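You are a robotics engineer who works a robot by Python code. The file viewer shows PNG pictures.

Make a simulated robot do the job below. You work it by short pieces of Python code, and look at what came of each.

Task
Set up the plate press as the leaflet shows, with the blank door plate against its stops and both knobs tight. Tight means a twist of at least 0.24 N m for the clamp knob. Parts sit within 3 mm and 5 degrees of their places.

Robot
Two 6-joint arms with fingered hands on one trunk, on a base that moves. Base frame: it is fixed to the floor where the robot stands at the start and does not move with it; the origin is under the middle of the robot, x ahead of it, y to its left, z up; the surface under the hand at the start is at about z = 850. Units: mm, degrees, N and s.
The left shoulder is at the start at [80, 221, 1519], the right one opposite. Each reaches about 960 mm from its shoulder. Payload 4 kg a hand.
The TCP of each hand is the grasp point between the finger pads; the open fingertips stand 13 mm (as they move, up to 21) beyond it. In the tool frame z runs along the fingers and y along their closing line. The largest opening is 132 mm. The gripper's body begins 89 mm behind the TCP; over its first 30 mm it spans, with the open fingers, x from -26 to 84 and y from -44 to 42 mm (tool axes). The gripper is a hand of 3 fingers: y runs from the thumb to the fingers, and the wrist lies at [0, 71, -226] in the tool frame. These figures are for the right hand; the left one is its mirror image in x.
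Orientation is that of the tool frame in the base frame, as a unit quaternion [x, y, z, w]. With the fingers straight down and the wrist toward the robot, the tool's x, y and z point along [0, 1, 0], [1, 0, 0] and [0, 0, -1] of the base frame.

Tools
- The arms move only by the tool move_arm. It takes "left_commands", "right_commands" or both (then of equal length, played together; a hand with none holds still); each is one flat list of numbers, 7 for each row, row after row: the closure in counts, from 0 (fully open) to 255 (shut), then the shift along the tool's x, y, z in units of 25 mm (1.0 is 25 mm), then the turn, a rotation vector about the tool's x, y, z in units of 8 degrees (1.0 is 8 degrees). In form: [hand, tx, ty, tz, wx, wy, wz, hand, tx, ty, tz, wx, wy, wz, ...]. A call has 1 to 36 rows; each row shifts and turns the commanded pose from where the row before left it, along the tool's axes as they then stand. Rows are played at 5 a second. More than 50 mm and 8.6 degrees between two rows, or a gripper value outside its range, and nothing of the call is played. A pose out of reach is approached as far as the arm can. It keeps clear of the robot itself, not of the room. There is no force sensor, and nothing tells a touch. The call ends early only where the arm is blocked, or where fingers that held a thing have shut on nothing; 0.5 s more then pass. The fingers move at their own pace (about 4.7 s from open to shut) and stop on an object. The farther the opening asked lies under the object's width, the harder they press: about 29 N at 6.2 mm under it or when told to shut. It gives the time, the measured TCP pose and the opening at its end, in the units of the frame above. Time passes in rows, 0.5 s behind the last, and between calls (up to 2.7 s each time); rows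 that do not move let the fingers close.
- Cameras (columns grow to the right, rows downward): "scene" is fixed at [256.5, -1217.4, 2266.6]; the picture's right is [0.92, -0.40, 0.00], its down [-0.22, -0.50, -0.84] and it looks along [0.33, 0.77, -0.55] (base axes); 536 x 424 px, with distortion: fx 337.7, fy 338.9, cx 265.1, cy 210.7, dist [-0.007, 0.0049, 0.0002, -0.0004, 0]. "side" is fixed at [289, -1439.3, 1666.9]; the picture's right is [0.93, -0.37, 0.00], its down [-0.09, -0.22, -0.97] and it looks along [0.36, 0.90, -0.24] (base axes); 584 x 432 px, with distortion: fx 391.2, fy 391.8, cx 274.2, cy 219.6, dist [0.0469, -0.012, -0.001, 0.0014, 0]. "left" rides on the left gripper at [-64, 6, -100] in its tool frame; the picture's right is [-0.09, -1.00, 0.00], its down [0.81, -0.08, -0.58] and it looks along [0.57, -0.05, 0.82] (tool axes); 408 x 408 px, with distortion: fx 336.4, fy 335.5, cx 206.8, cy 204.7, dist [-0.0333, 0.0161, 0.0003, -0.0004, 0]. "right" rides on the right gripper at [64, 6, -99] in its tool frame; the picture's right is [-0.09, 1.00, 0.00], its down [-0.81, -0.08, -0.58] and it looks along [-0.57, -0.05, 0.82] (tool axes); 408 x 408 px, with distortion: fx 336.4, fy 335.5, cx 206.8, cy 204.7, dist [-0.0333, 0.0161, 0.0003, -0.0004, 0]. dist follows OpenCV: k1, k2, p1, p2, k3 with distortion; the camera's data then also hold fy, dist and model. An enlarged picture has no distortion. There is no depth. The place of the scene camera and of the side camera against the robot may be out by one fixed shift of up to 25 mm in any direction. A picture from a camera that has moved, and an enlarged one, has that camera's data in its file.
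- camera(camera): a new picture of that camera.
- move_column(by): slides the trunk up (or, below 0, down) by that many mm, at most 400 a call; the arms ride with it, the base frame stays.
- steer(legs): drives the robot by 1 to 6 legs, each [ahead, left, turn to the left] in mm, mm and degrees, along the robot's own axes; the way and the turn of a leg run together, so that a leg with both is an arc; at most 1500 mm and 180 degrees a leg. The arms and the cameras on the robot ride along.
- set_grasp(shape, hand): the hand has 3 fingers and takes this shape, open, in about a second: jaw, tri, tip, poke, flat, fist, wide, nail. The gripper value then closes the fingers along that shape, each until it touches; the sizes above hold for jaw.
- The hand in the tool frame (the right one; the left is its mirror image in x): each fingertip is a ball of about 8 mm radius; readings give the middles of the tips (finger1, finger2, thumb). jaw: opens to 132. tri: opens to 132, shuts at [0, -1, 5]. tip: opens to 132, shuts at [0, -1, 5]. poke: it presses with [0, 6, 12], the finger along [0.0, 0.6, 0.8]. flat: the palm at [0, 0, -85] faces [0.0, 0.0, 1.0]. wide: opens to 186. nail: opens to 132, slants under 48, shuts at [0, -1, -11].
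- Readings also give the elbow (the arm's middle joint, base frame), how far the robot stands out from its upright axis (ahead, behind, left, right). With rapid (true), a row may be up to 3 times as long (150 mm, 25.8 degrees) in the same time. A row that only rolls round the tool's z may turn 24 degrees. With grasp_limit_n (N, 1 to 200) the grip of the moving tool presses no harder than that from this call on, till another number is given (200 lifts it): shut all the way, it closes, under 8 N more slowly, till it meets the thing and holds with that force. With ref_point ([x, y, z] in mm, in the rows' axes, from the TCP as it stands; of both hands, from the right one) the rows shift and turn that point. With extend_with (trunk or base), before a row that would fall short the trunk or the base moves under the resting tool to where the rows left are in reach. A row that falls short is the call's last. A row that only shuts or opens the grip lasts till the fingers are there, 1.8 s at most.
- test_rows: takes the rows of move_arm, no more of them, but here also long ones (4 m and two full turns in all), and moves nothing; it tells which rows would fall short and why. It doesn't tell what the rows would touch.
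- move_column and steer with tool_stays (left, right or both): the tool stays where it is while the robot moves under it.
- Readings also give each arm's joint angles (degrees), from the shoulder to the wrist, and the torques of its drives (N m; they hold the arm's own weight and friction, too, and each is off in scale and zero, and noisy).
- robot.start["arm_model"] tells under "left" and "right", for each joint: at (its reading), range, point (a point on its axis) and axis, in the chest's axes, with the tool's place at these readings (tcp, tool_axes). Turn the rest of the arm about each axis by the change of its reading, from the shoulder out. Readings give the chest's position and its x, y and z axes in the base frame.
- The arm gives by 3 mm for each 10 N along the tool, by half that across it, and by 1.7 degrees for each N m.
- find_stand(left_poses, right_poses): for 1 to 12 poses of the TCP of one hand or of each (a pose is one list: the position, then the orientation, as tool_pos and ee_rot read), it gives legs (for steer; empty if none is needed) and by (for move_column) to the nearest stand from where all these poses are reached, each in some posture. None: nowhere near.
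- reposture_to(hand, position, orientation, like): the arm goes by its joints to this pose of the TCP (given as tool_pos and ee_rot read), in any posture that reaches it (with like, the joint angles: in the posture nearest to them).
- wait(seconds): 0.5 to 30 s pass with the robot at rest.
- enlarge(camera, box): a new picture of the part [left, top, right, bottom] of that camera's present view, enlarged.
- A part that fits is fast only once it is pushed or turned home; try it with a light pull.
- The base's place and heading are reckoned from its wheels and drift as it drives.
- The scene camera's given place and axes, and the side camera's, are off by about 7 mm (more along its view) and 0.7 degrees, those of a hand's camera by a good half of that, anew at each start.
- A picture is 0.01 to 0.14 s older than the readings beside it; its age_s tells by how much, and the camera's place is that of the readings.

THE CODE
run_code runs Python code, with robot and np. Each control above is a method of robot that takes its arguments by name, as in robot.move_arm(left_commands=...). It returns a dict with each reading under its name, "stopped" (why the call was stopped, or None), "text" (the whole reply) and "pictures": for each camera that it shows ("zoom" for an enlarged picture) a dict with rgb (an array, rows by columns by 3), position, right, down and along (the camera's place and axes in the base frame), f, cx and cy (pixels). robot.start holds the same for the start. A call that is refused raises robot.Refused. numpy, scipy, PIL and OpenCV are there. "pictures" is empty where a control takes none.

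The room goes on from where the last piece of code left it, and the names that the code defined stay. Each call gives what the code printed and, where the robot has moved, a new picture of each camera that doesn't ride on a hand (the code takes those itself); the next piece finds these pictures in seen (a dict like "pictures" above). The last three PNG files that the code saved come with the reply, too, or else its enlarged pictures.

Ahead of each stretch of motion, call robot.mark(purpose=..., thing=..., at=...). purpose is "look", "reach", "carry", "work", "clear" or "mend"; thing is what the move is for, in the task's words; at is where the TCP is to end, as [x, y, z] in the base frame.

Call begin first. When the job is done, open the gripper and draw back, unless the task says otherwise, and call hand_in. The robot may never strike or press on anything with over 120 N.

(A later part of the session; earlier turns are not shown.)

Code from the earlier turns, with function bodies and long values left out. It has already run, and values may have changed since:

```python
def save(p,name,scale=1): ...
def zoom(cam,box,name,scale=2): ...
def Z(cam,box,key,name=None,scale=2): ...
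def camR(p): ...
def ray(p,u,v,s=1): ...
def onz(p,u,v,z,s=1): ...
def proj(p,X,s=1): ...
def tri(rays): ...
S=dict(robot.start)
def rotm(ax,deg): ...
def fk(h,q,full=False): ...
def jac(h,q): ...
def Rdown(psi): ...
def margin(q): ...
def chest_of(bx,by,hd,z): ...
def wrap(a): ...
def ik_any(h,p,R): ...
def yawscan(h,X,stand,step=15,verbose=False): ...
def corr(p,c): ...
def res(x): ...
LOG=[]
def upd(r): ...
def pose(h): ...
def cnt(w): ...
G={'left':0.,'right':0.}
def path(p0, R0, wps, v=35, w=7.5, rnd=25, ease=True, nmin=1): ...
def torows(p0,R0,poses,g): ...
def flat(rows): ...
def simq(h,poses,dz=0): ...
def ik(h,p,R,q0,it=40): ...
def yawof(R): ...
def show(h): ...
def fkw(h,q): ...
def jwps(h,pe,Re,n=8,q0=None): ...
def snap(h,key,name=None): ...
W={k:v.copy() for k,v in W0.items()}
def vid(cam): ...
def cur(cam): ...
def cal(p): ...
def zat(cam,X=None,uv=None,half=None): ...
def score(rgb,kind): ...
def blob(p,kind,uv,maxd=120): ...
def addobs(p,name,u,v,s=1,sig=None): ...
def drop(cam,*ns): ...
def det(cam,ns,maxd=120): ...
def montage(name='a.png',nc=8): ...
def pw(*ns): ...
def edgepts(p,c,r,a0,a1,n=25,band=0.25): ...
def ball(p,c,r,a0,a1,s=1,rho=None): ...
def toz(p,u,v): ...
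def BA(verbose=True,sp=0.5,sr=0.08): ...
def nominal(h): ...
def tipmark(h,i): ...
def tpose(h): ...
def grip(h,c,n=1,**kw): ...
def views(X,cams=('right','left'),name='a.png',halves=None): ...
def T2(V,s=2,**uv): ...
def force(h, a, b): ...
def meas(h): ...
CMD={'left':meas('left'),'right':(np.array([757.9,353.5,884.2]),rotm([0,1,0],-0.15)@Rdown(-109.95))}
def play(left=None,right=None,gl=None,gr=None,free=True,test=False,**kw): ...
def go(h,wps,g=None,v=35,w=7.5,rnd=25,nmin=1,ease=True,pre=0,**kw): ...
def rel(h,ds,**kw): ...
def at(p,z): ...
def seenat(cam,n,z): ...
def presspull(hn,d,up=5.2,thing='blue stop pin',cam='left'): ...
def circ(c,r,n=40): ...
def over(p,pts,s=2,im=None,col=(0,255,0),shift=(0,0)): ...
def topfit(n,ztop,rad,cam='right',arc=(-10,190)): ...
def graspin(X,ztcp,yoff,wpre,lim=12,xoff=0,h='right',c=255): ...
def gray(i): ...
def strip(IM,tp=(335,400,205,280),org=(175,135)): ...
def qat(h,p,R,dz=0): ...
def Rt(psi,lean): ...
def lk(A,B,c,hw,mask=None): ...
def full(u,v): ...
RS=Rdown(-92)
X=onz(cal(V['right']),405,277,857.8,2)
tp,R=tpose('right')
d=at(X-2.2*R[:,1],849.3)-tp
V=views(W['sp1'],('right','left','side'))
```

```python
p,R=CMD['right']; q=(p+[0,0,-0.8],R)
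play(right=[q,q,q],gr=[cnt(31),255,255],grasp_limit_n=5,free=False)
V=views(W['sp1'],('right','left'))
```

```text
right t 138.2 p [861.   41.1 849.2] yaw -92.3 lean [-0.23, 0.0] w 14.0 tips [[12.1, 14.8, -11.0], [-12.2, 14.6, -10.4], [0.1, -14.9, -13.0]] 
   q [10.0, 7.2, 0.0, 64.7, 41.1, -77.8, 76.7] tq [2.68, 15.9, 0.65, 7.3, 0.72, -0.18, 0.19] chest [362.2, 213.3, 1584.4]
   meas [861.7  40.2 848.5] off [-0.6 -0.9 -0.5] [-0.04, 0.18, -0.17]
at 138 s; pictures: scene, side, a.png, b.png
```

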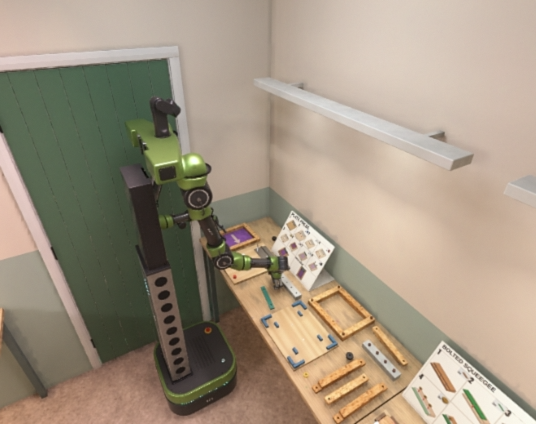

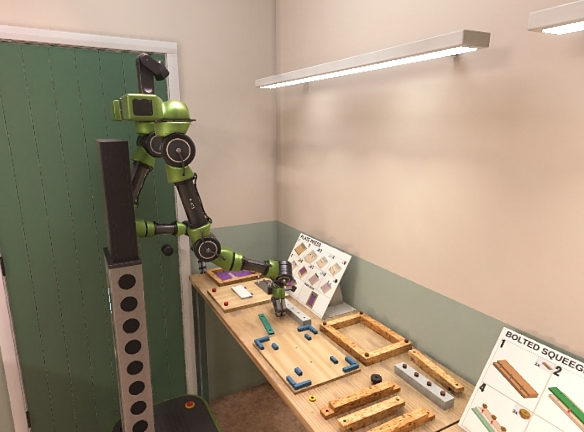

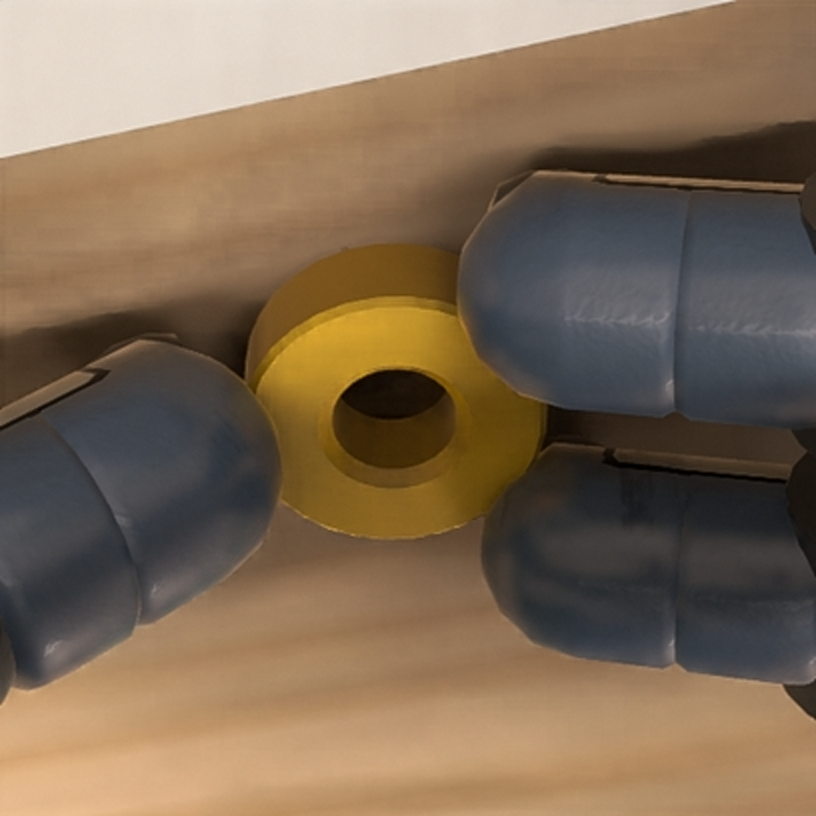

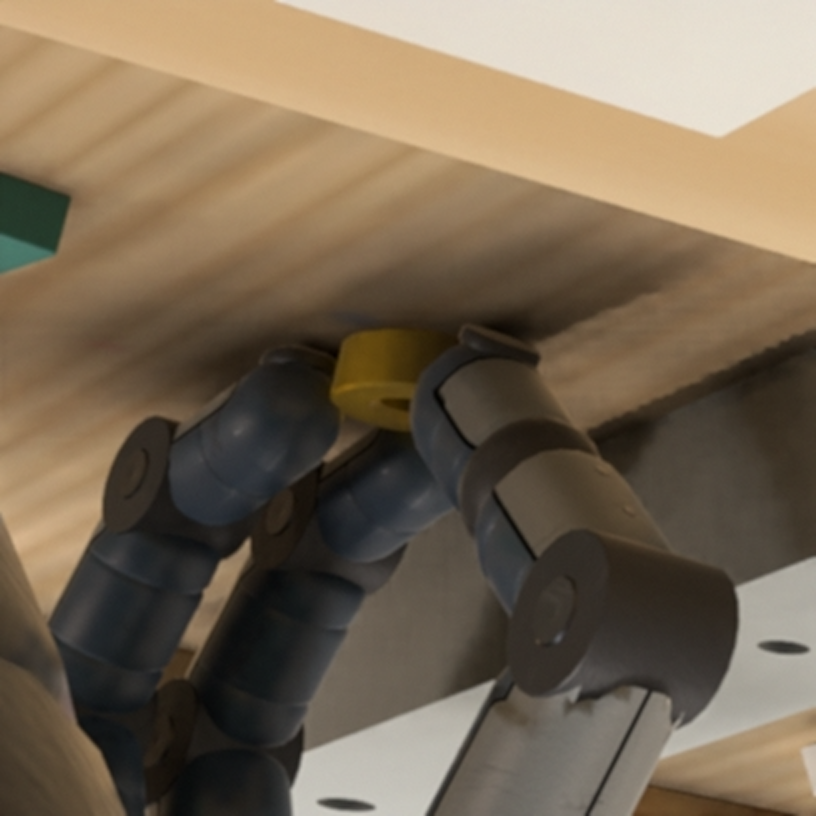

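```python
robot.mark(purpose='carry',thing='yellow spacer',at=at(W['stL_top'],874).tolist())
rel('right',[[0,0,10]],v=5,free=False)
V=views(W['sp1']+[0,0,10],('right','left'))
```

```text
right t 139.3 p [860.4  41.4 858. ] yaw -92.3 lean [-0.23, 0.0] w 12.5 tips [[11.8, 14.8, -10.4], [-12.2, 14.6, -10.4], [-0.5, -14.8, -12.1]] 
   q [10.0, 6.5, 0.0, 67.4, 40.9, -79.2, 78.0] tq [2.86, 14.94, 0.55, 7.81, 0.67, -0.45, 0.19] chest [362.0, 213.4, 1584.4]
   meas [861.4  40.5 859.1] off [-0.9 -0.6  0.1] [-0.01, 0.16, -0.13]
at 139 s; pictures: scene, side, a.png, b.png
```

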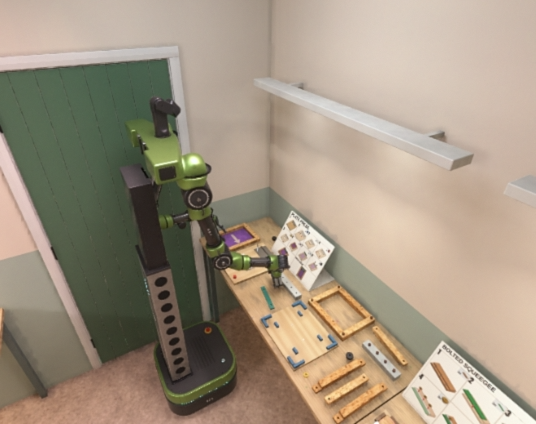

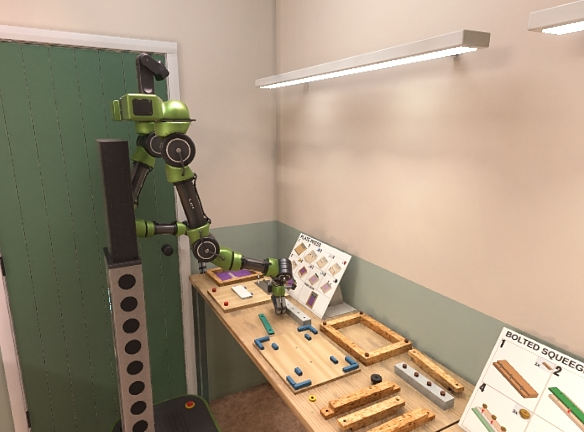

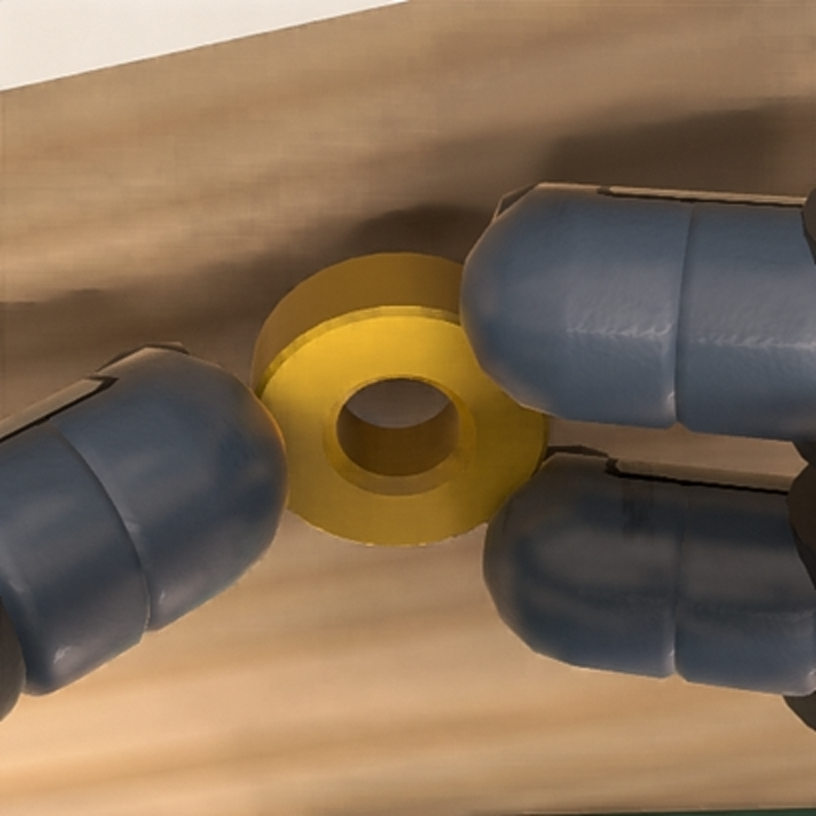

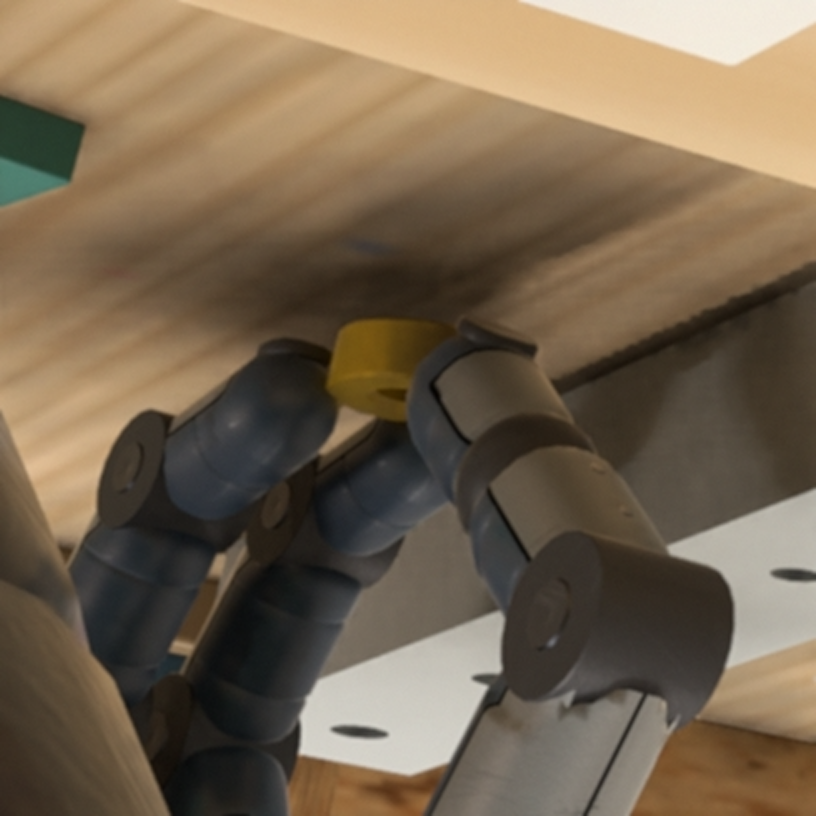

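```python
RS2=Rdown(-105); t=W['stL_top']-1.5*RS2[:,1]; print(qat('right',at(t,874),RS2))
go('right',[(at(CMD['right'][0]+[-5,15,0],925),None),([862,170,950],Rdown(-97)),(at(t+[-2,-20,0],948),RS2),(at(t,932),RS2)],v=[12,28,28,10],rnd=25)
V=views(W['stL_top']+[0,0,6],('right','left','side'))
```

```text
[-29.   22.9  46.5  37.4 -43.5 117.9]
right t 144.4 p [878.3 346.2 932.2] yaw -105.3 lean [0.11, -0.02] w 12.5 tips [[11.8, 14.8, -10.4], [-12.2, 14.6, -10.4], [-0.5, -14.8, -12.1]] 
   q [-29.3, 17.2, 0.0, 65.8, 30.5, -54.2, 128.3] tq [4.27, 20.98, 1.11, 8.94, 0.58, 0.34, 0.04] chest [363.7, 214.3, 1583.4]
   meas [878.3 345.2 931.9] off [-0.3 -0.8 -0.1] [-0.02, -0.16, -0.23]
at 144 s; pictures: scene, side, a.png, b.png, c.png
```

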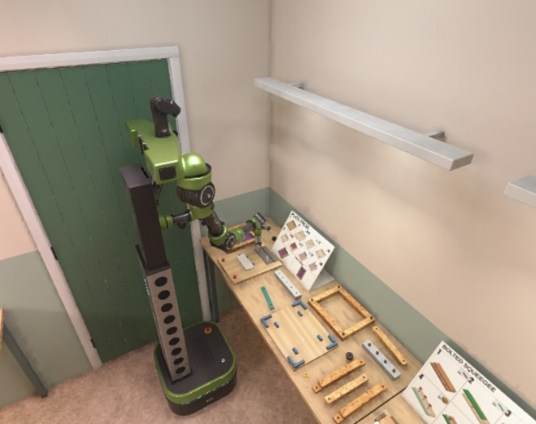

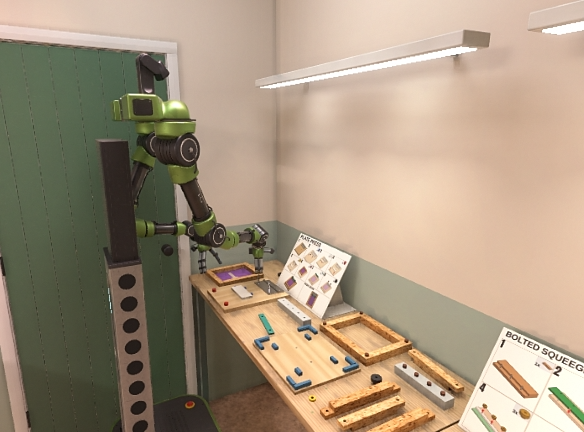

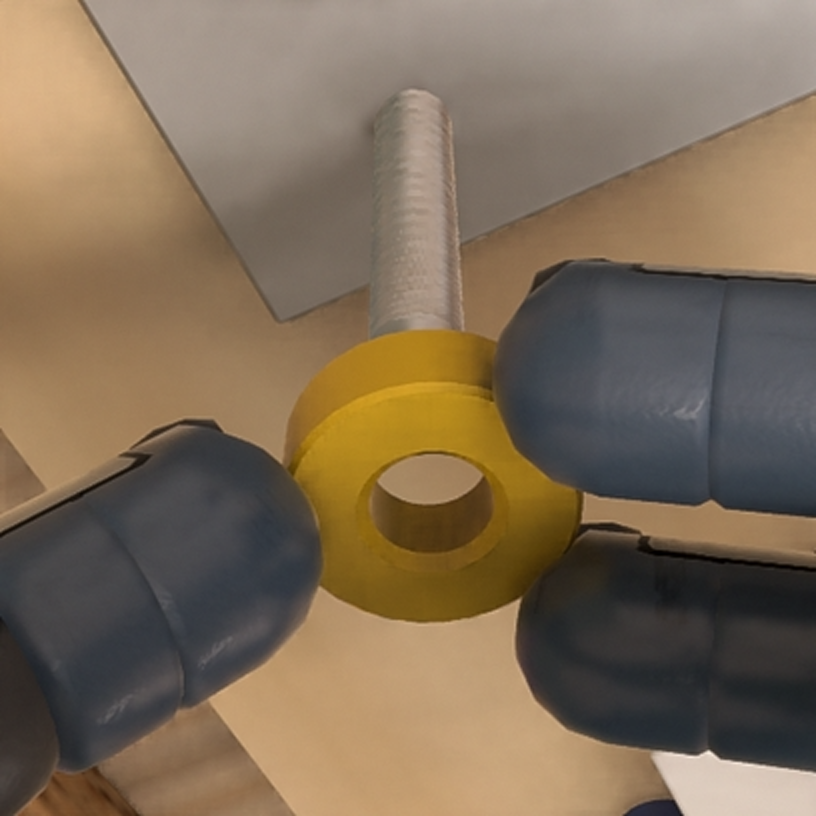

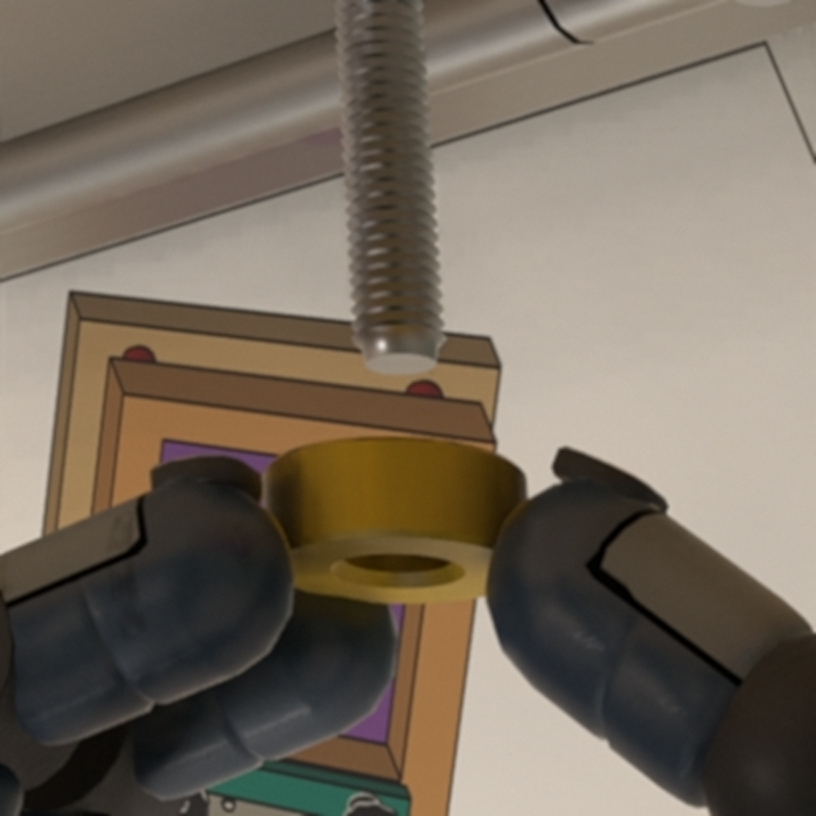

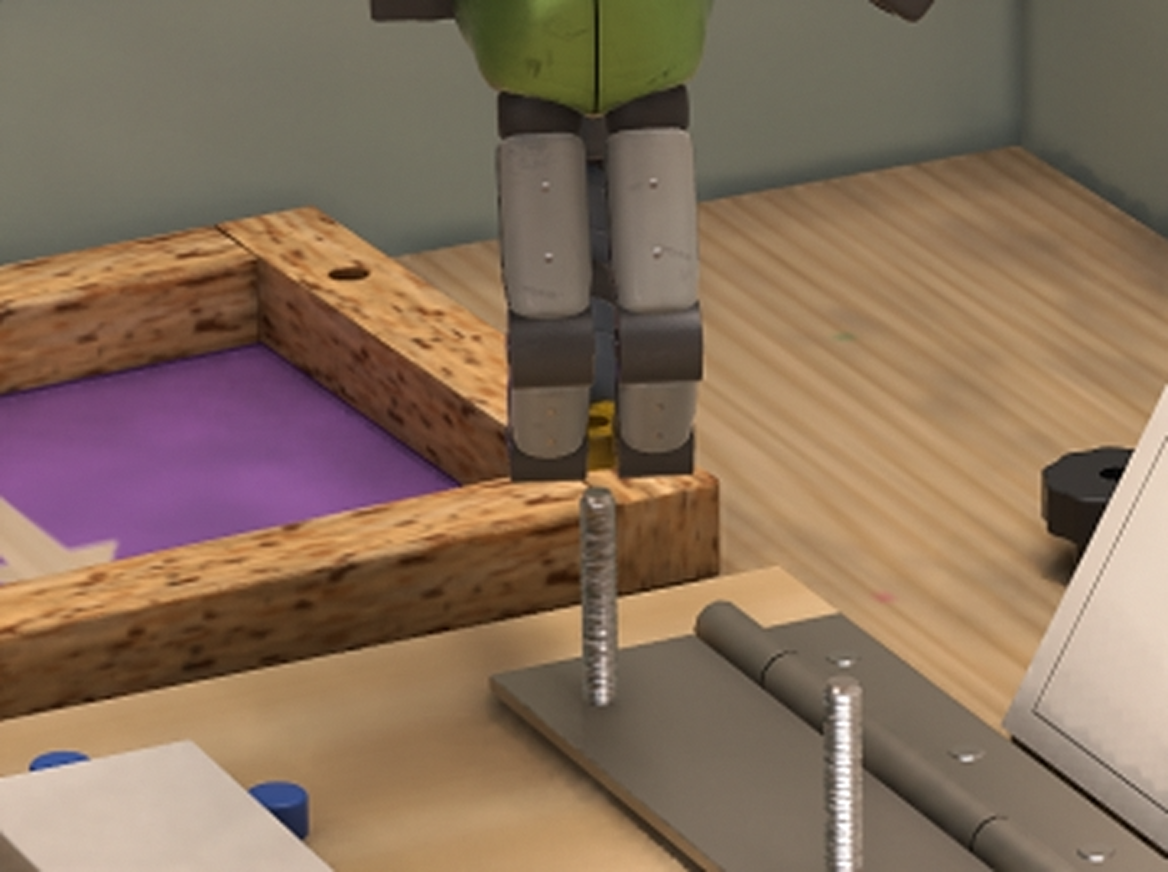

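```python
st=T2(V,left=(402,363),side=(597,493)); sp=T2(V,left=(397,569),side=(597,421)); print(st,sp,st[0]-sp[0])
zt=922+(sp[0]-st[0])[2]
a=onz(cal(V['right']),433,510,zt,2); b_=onz(cal(V['right']),413,126,872.6,2); print('right: spacer',a,'base',b_,b_-a)
print(T2(V,left=(397,569),right=(433,510)))
print(proj(cal(V['left']),[st[0],st[0]-[0,0,30]],2),proj(cal(V['side']),[st[0],st[0]-[0,0,49]],2),proj(cal(V['right']),[b_,b_+[0,0,42],b_+[0,0,49.4]],2))
```

```text
(array([877.9, 344.2, 922.8]), array([0.4, 0.4])) (array([877.6, 342.7, 939.9]), array([0.1, 0.1])) [  0.3   1.5 -17.1]
right: spacer [876.5 343.6 939.1] base [877.7 344.4 872.6] [  1.2   0.8 -66.5]
(array([877.2, 343.2, 940.2]), array([0.1, 0.1]))
[[400.  359.1]
 [379.4  25. ]] [[597.6 491.5]
 [601.6 700.1]] [[413.  126. ]
 [415.1 328. ]
 [415.6 374.7]]
at 144 s; pictures: none, as the robot has not moved
```

```python
rel('right',[[0.6,1.1,-5],[0.6,1.1,-16]],v=4,free=False)
V=views(W['stL_top'],('right','left'))
```

```text
right t 146.1 p [879.5 346.8 914.4] yaw -105.3 lean [0.11, -0.02] w 12.2 tips [[11.8, 14.8, -10.4], [-12.2, 14.6, -10.4], [-0.5, -14.8, -12.1]] 
   q [-29.4, 18.3, 0.0, 61.4, 31.8, -51.3, 126.2] tq [2.52, 22.21, 1.45, 8.68, 0.68, 0.22, 0.35] chest [364.0, 214.2, 1583.4]
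   meas [879.4 346.6 915.6] off [ 0.4 -0.2 -0.3] [-0.02, -0.08, -0.11]
at 146 s; pictures: scene, side, a.png, b.png
```

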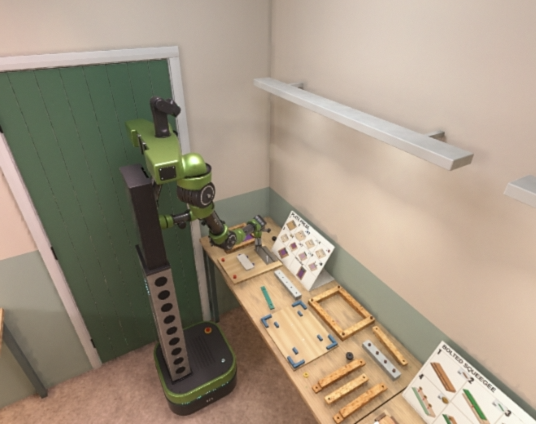

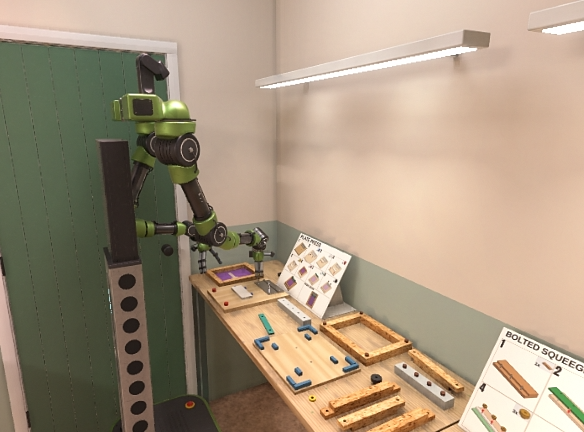

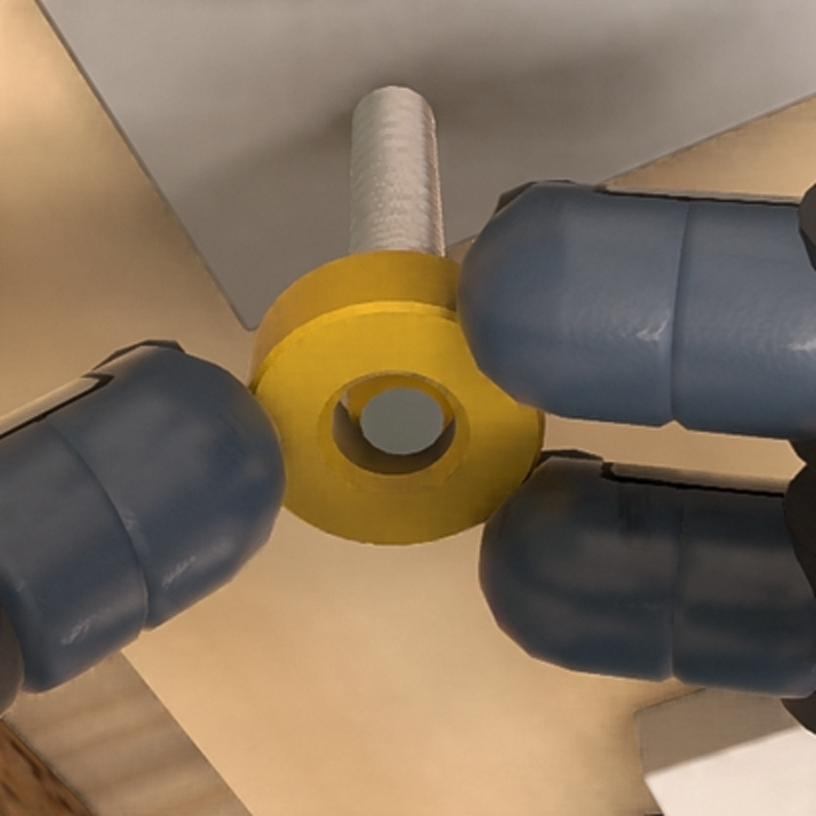

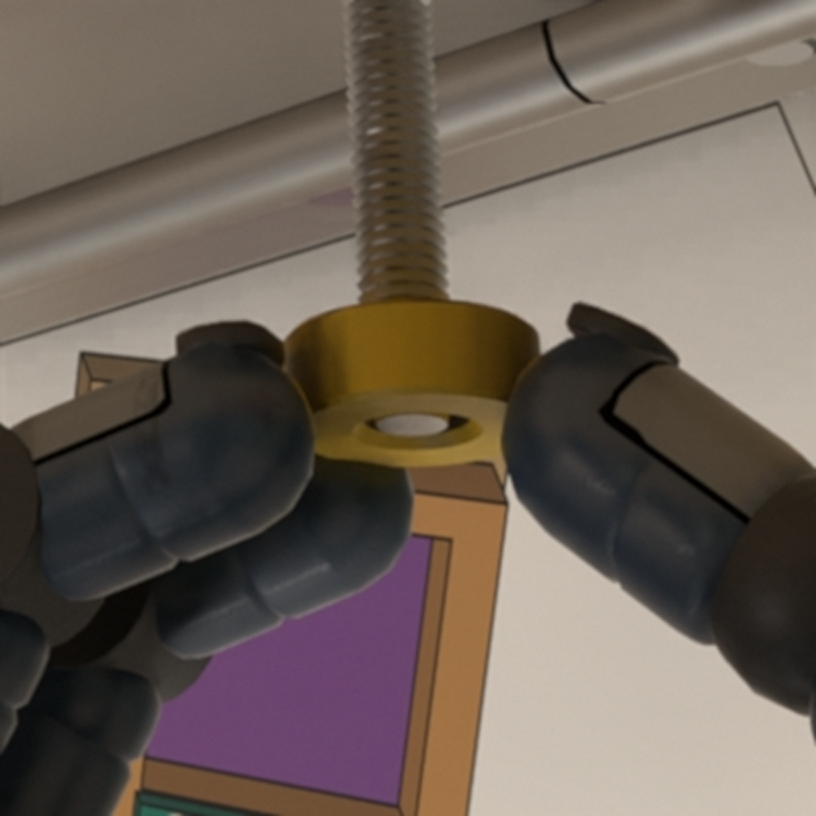

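```python
rel('right',[0.4*RS2[:,1]+[0,0,-5],0.4*RS2[:,1]+[0,0,-42.3]],v=8,free=False)
V=views(W['stL_bot']+[0,0,5],('right','left'))
print(W['sp2'],W['k2'],W['k1'])
for psi in(60,75,90,105,120,135,-135,-150,-165,-180,-200):
    print(psi,qat('right',at(W['sp2'],849),Rdown(psi)),qat('right',at(W['sp2'],849),Rdown(psi),-60),qat('right',at(W['sp2'],849),Rdown(psi),-130),qat('right',at(W['stR_top'],935),Rdown(psi),-130))
```

```text
right t 147.9 p [877.4 346.1 872.8] yaw -105.3 lean [0.11, -0.02] w 12.2 tips [[11.8, 14.8, -10.4], [-12.2, 14.6, -10.4], [-0.5, -14.8, -12.1]] 
   q [-29.3, 21.6, 0.0, 48.9, 36.5, -43.8, 119.2] tq [2.22, 21.48, 0.14, 6.28, 0.71, -0.07, 0.38] chest [363.9, 214.1, 1583.4]
   meas [878.3 346.  872.5] off [-0.6 -0.4 -1.1] [0.0, -0.08, -0.12]
[ 754.  -509.9  857.4] [ 979.7 -516.4  872.9] [1034.6  427.   872.9]
60 None [ 59.4  39.   25.3 -45.6 -55.6 -90. ] [  59.4   30.2   53.5  -38.8  -70.1 -104.7] [ -25.9   26.9   73.2  -25.1 -133.8  -40.6]
75 None [  60.4   32.6   37.   -40.7  -49.3 -108.2] [  60.4   26.9   59.   -34.   -62.3 -120.1] [ -27.5   25.1   76.1  -33.1 -128.3  -56.5]
90 None [  61.9   29.    43.2  -32.3  -42.1 -127.9] [  61.9   24.4   62.9  -25.8  -55.3 -137.6] [ -28.8   22.8   79.7  -38.3 -121.4  -70.6]
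105 None [  63.7   27.    46.6  -18.5  -36.3 -151.9] [  63.7   22.9   65.2  -14.2  -50.3 -157.8] [ -29.8   20.2   83.6  -41.1 -113.7  -83.5]
120 None [ 65.7  26.3  47.7  -0.  -34.1 179.8] [ 65.7  22.4  66.   -0.  -48.4 179.8] [ -30.3   17.4   87.8  -41.4 -105.3  -95.5]
135 None [ 67.7  27.   46.6  18.5 -36.4 151.6] [ 67.7  22.9  65.2  14.1 -50.3 157.5] [ -30.2   14.5   91.8  -39.6  -96.8 -107.5]
-135 None None [ 72.1  49.6  18.   36.7 -85.8  59.7] [-19.    6.9 101.7  13.7 -71.1 159.6]
-150 None None [ 72.5  40.   36.4  39.8 -84.1  76.1] [-21.5   6.4 102.4   2.  -69.  177.1]
-165 None None [ 72.5  34.6  46.2  40.5 -77.8  90.2] [ -24.1    6.7  102.1   -9.9  -70.1 -165.2]
-180 None [ 72.   39.1  25.1  45.4 -55.6  89.9] [ 72.   30.3  53.5  38.6 -70.2 104.5] [ -26.4    7.8  100.7  -20.6  -74.2 -148.6]
-200 None [ 70.6  31.3  39.4  38.3 -47.  114.2] [ 70.6  26.   60.4  31.5 -59.9 125.4] [ -28.7   10.3   97.5  -31.7  -83.  -128.8]
at 148 s; pictures: scene, side, a.png, b.png
```

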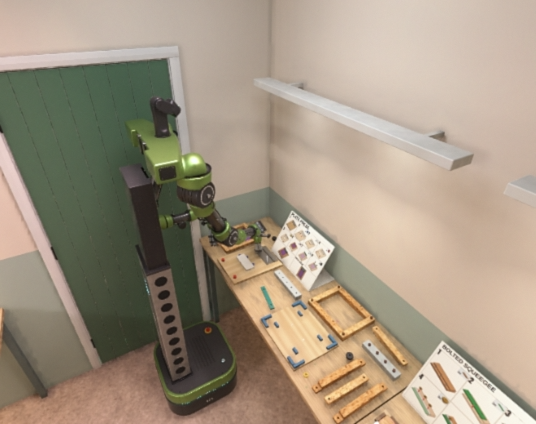

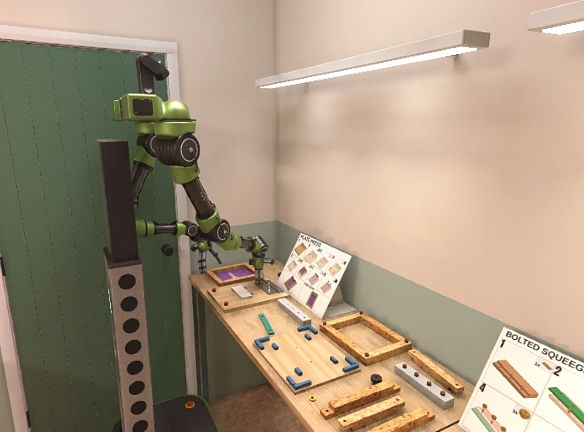

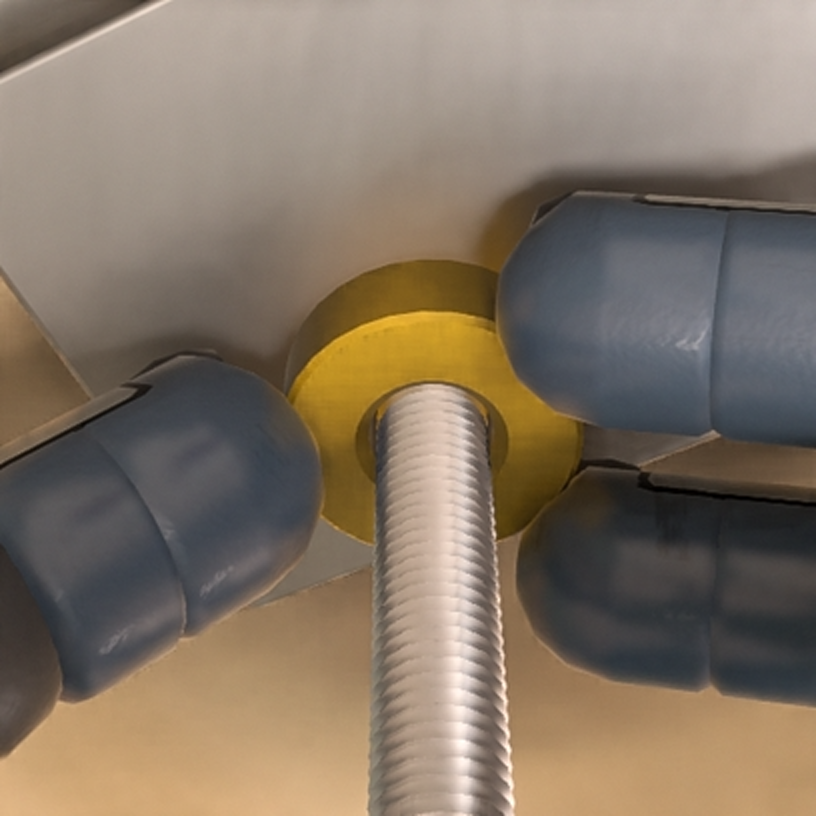

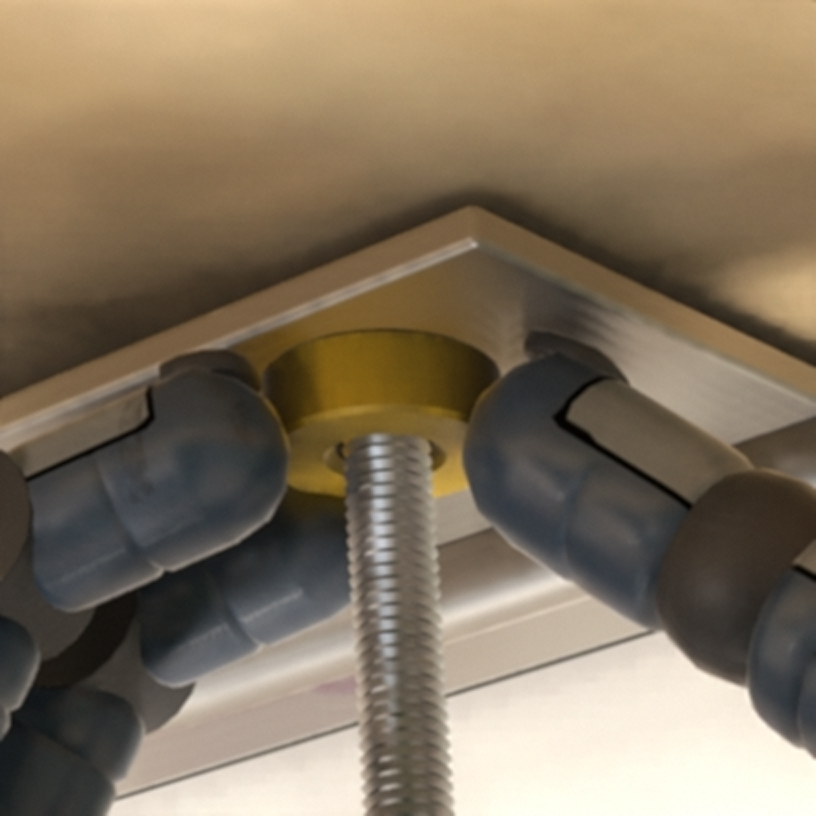

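```python
R2=Rdown(-174); t=W['sp2']-1.5*R2[:,1]
robot.mark(purpose='reach',thing='yellow spacer',at=at(t,849).tolist())
wp=[(at(CMD['right'][0],965),None),([830,-60,1010],Rdown(-135)),(at(t,1015),R2)]
go('right',wp,g=cnt(31),v=[20,46,46],rnd=30,pre=1)
def column(by,stay):
    r=upd(robot.move_column(by=by,**({'tool_stays':stay} if stay else {})))
    for h in('left','right'): CMD[h]=meas(h); show(h)
    print(S['trunk travel left (down, up)'])
column(-115,'left')
V=views(W['sp2'],('right','side'),halves={'right':150}); save(zat('left',W['stL_bot']),'c.png',2)
```

```text
right t 155.4 p [ 758.9 -509.7 1015.5] yaw -173.5 lean [0.01, -0.16] w 31.8 tips [[11.7, 23.0, -11.5], [-12.1, 24.3, -10.7], [0.1, -24.1, -12.4]] 
   q [72.1, 30.1, 0.0, 60.1, 38.7, -79.1, 103.3] tq [2.63, 26.77, 0.42, 9.7, 0.56, -0.14, 0.26] chest [362.2, 210.1, 1584.7]
   meas [ 758.5 -509.9 1016.3] off [ 3.  -0.1  1.3] [-0.18, 0.0, 0.45]
left t 156.7 p [666.3 473.7 951.6] yaw -138.4 lean [13.22, -14.61] w 131.8 tips [[-11.5, 73.8, 4.7], [11.9, 74.3, 4.8], [0.2, -75.0, 3.7]] 
   q [12.3, -36.3, 0.0, 124.3, -1.4, -44.0, -148.2] tq [-0.9, 0.01, -0.69, 7.62, 0.19, 0.77, 0.07] chest [362.5, 210.9, 1538.9]
right t 156.7 p [ 758.4 -509.9  969.4] yaw -173.5 lean [0.01, -0.16] w 31.8 tips [[11.7, 23.0, -11.5], [-12.1, 24.3, -10.7], [0.1, -24.1, -12.4]] 
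   q [72.0, 30.1, 0.0, 60.2, 38.6, -79.1, 103.4] tq [3.3, 27.36, 0.21, 8.54, 0.75, 0.19, 0.08] chest [362.5, 210.9, 1538.9]
[-791.0, 49.0]
at 157 s; pictures: scene, side, a.png, b.png, c.png
```

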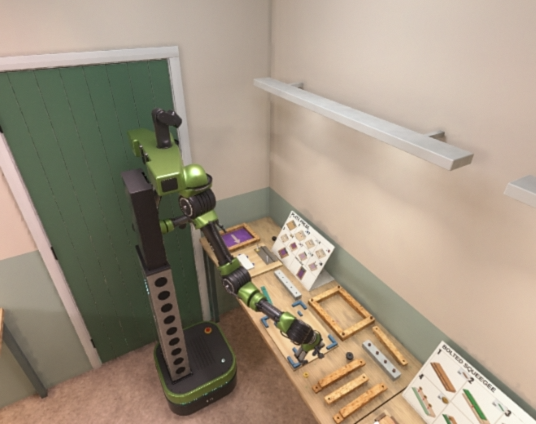

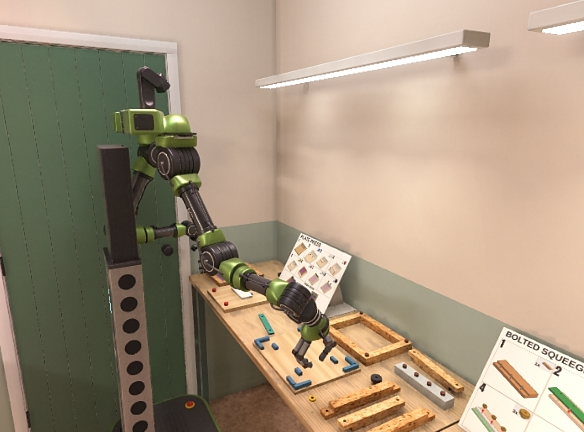

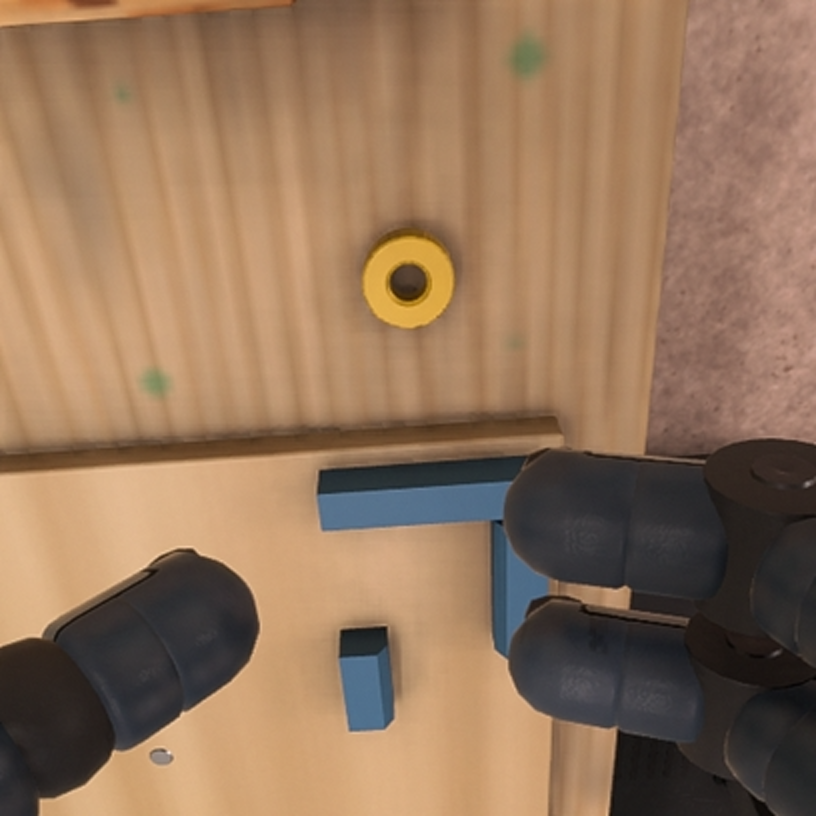

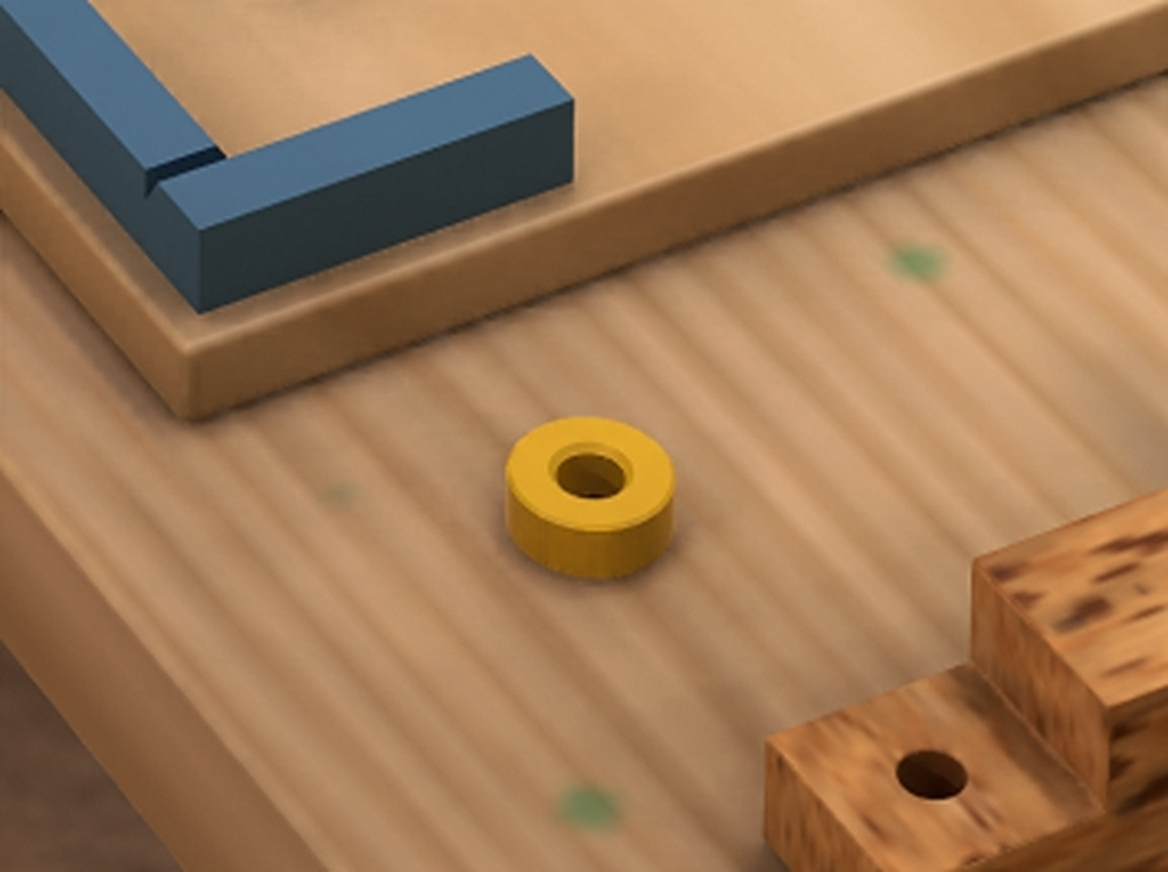

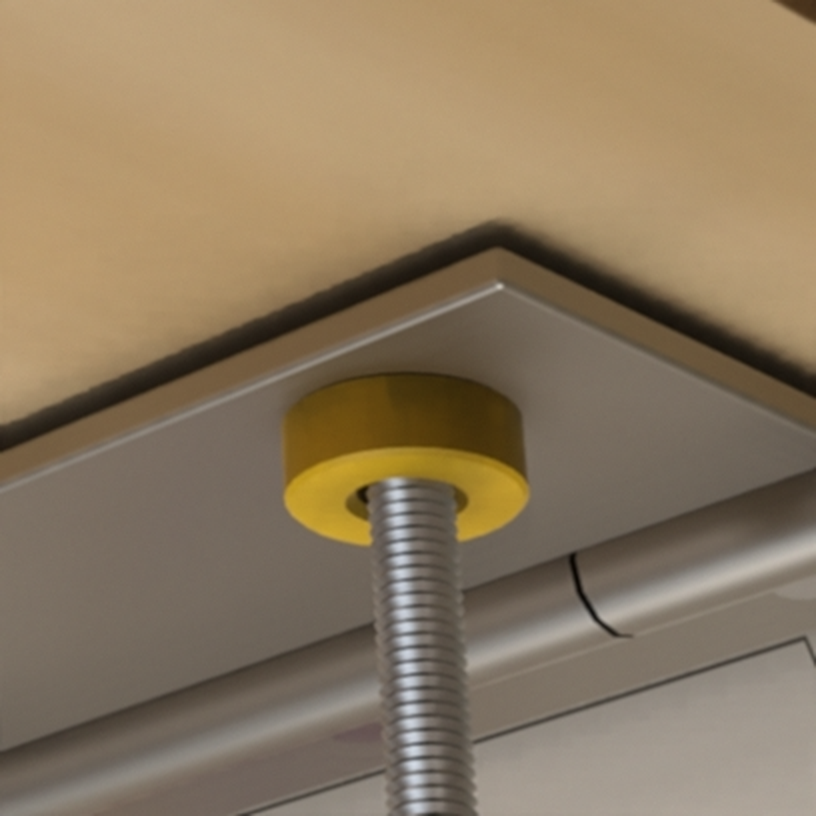

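```python
print(LOG[-1]['text'][:300])
X=onz(cal(V['right']),408.5,283,857.8,2); print(X,T2(V,right=(408.5,283),side=(590,471)),W['sp2'])
addobs(V['right'],'sp2',408.5,283,2);addobs(V['side'],'sp2',590,471,2);addobs(V['right'],'gspot',527,57,2,.001);addobs(V['right'],'g2',155,382,2,.001);addobs(V['side'],'gspot',589,806,2);addobs(V['side'],'g2',916,262,2)
column(-28,None)
R2=Rdown(-182); t=X-1.5*R2[:,1]; print(qat('right',at(t,849),R2))
go('right',[(at(t,900),R2),(at(t,868),R2)],v=16)
V=views(W['sp2'],('right','side'))
```

```text
time: 156.7
left_tool_pos: [666.3, 473.7, 951.6]
left_ee_rot: [0.898, -0.404, 0.16, 0.07]
left_gripper_width: 131.8
left_shape: jaw
left_fingertips: [[-11.5, 73.8, 4.7], [11.9, 74.3, 4.8], [0.2, -75.0, 3.7]]
left_joint angles: [12.3, -36.3, 0.0, 124.3, -1.4, -44.0, -148.2]
left_joint torques: [-0.9,
[ 753.8 -510.2  857.8] (array([ 754. , -510.3,  857.7]), array([0.2, 0.2])) [ 754.  -509.9  857.4]
left t 157.6 p [665.5 473.2 935.6] yaw -138.4 lean [13.17, -14.71] w 131.8 tips [[-11.5, 73.8, 4.7], [11.9, 74.3, 4.8], [0.2, -75.0, 3.7]] 
   q [12.2, -36.3, 0.0, 124.3, -1.4, -44.0, -148.1] tq [-0.91, -0.73, -0.43, 8.07, 0.13, 0.84, 0.07] chest [361.7, 211.2, 1520.5]
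right t 157.6 p [ 757.9 -508.9  953.1] yaw -173.5 lean [0.0, -0.0] w 31.8 tips [[11.7, 23.0, -11.5], [-12.1, 24.3, -10.7], [0.1, -24.1, -12.4]] 
   q [72.0, 30.1, 0.0, 60.3, 38.6, -79.2, 103.4] tq [2.83, 28.27, 1.06, 7.76, 0.76, 0.32, 0.21] chest [361.7, 211.2, 1520.5]
[-774.0, 66.0]
[ 71.5  36.8  30.4  43.9 -56.   94.2]
right t 159.5 p [ 753.1 -508.5  868.4] yaw 178.1 lean [-0.24, 0.41] w 31.8 tips [[11.7, 23.0, -11.5], [-12.1, 24.3, -10.7], [0.1, -24.1, -12.4]] 
   q [72.1, 33.2, 0.0, 40.1, 41.3, -61.3, 98.9] tq [3.53, 28.2, 0.91, 7.25, 0.77, 0.13, 0.12] chest [361.6, 211.1, 1520.7]
   meas [ 753.2 -509.5  867.6] off [-2.1  0.8 -0.4] [0.32, 0.22, 0.07]
at 159 s; pictures: scene, side, a.png, b.png
```

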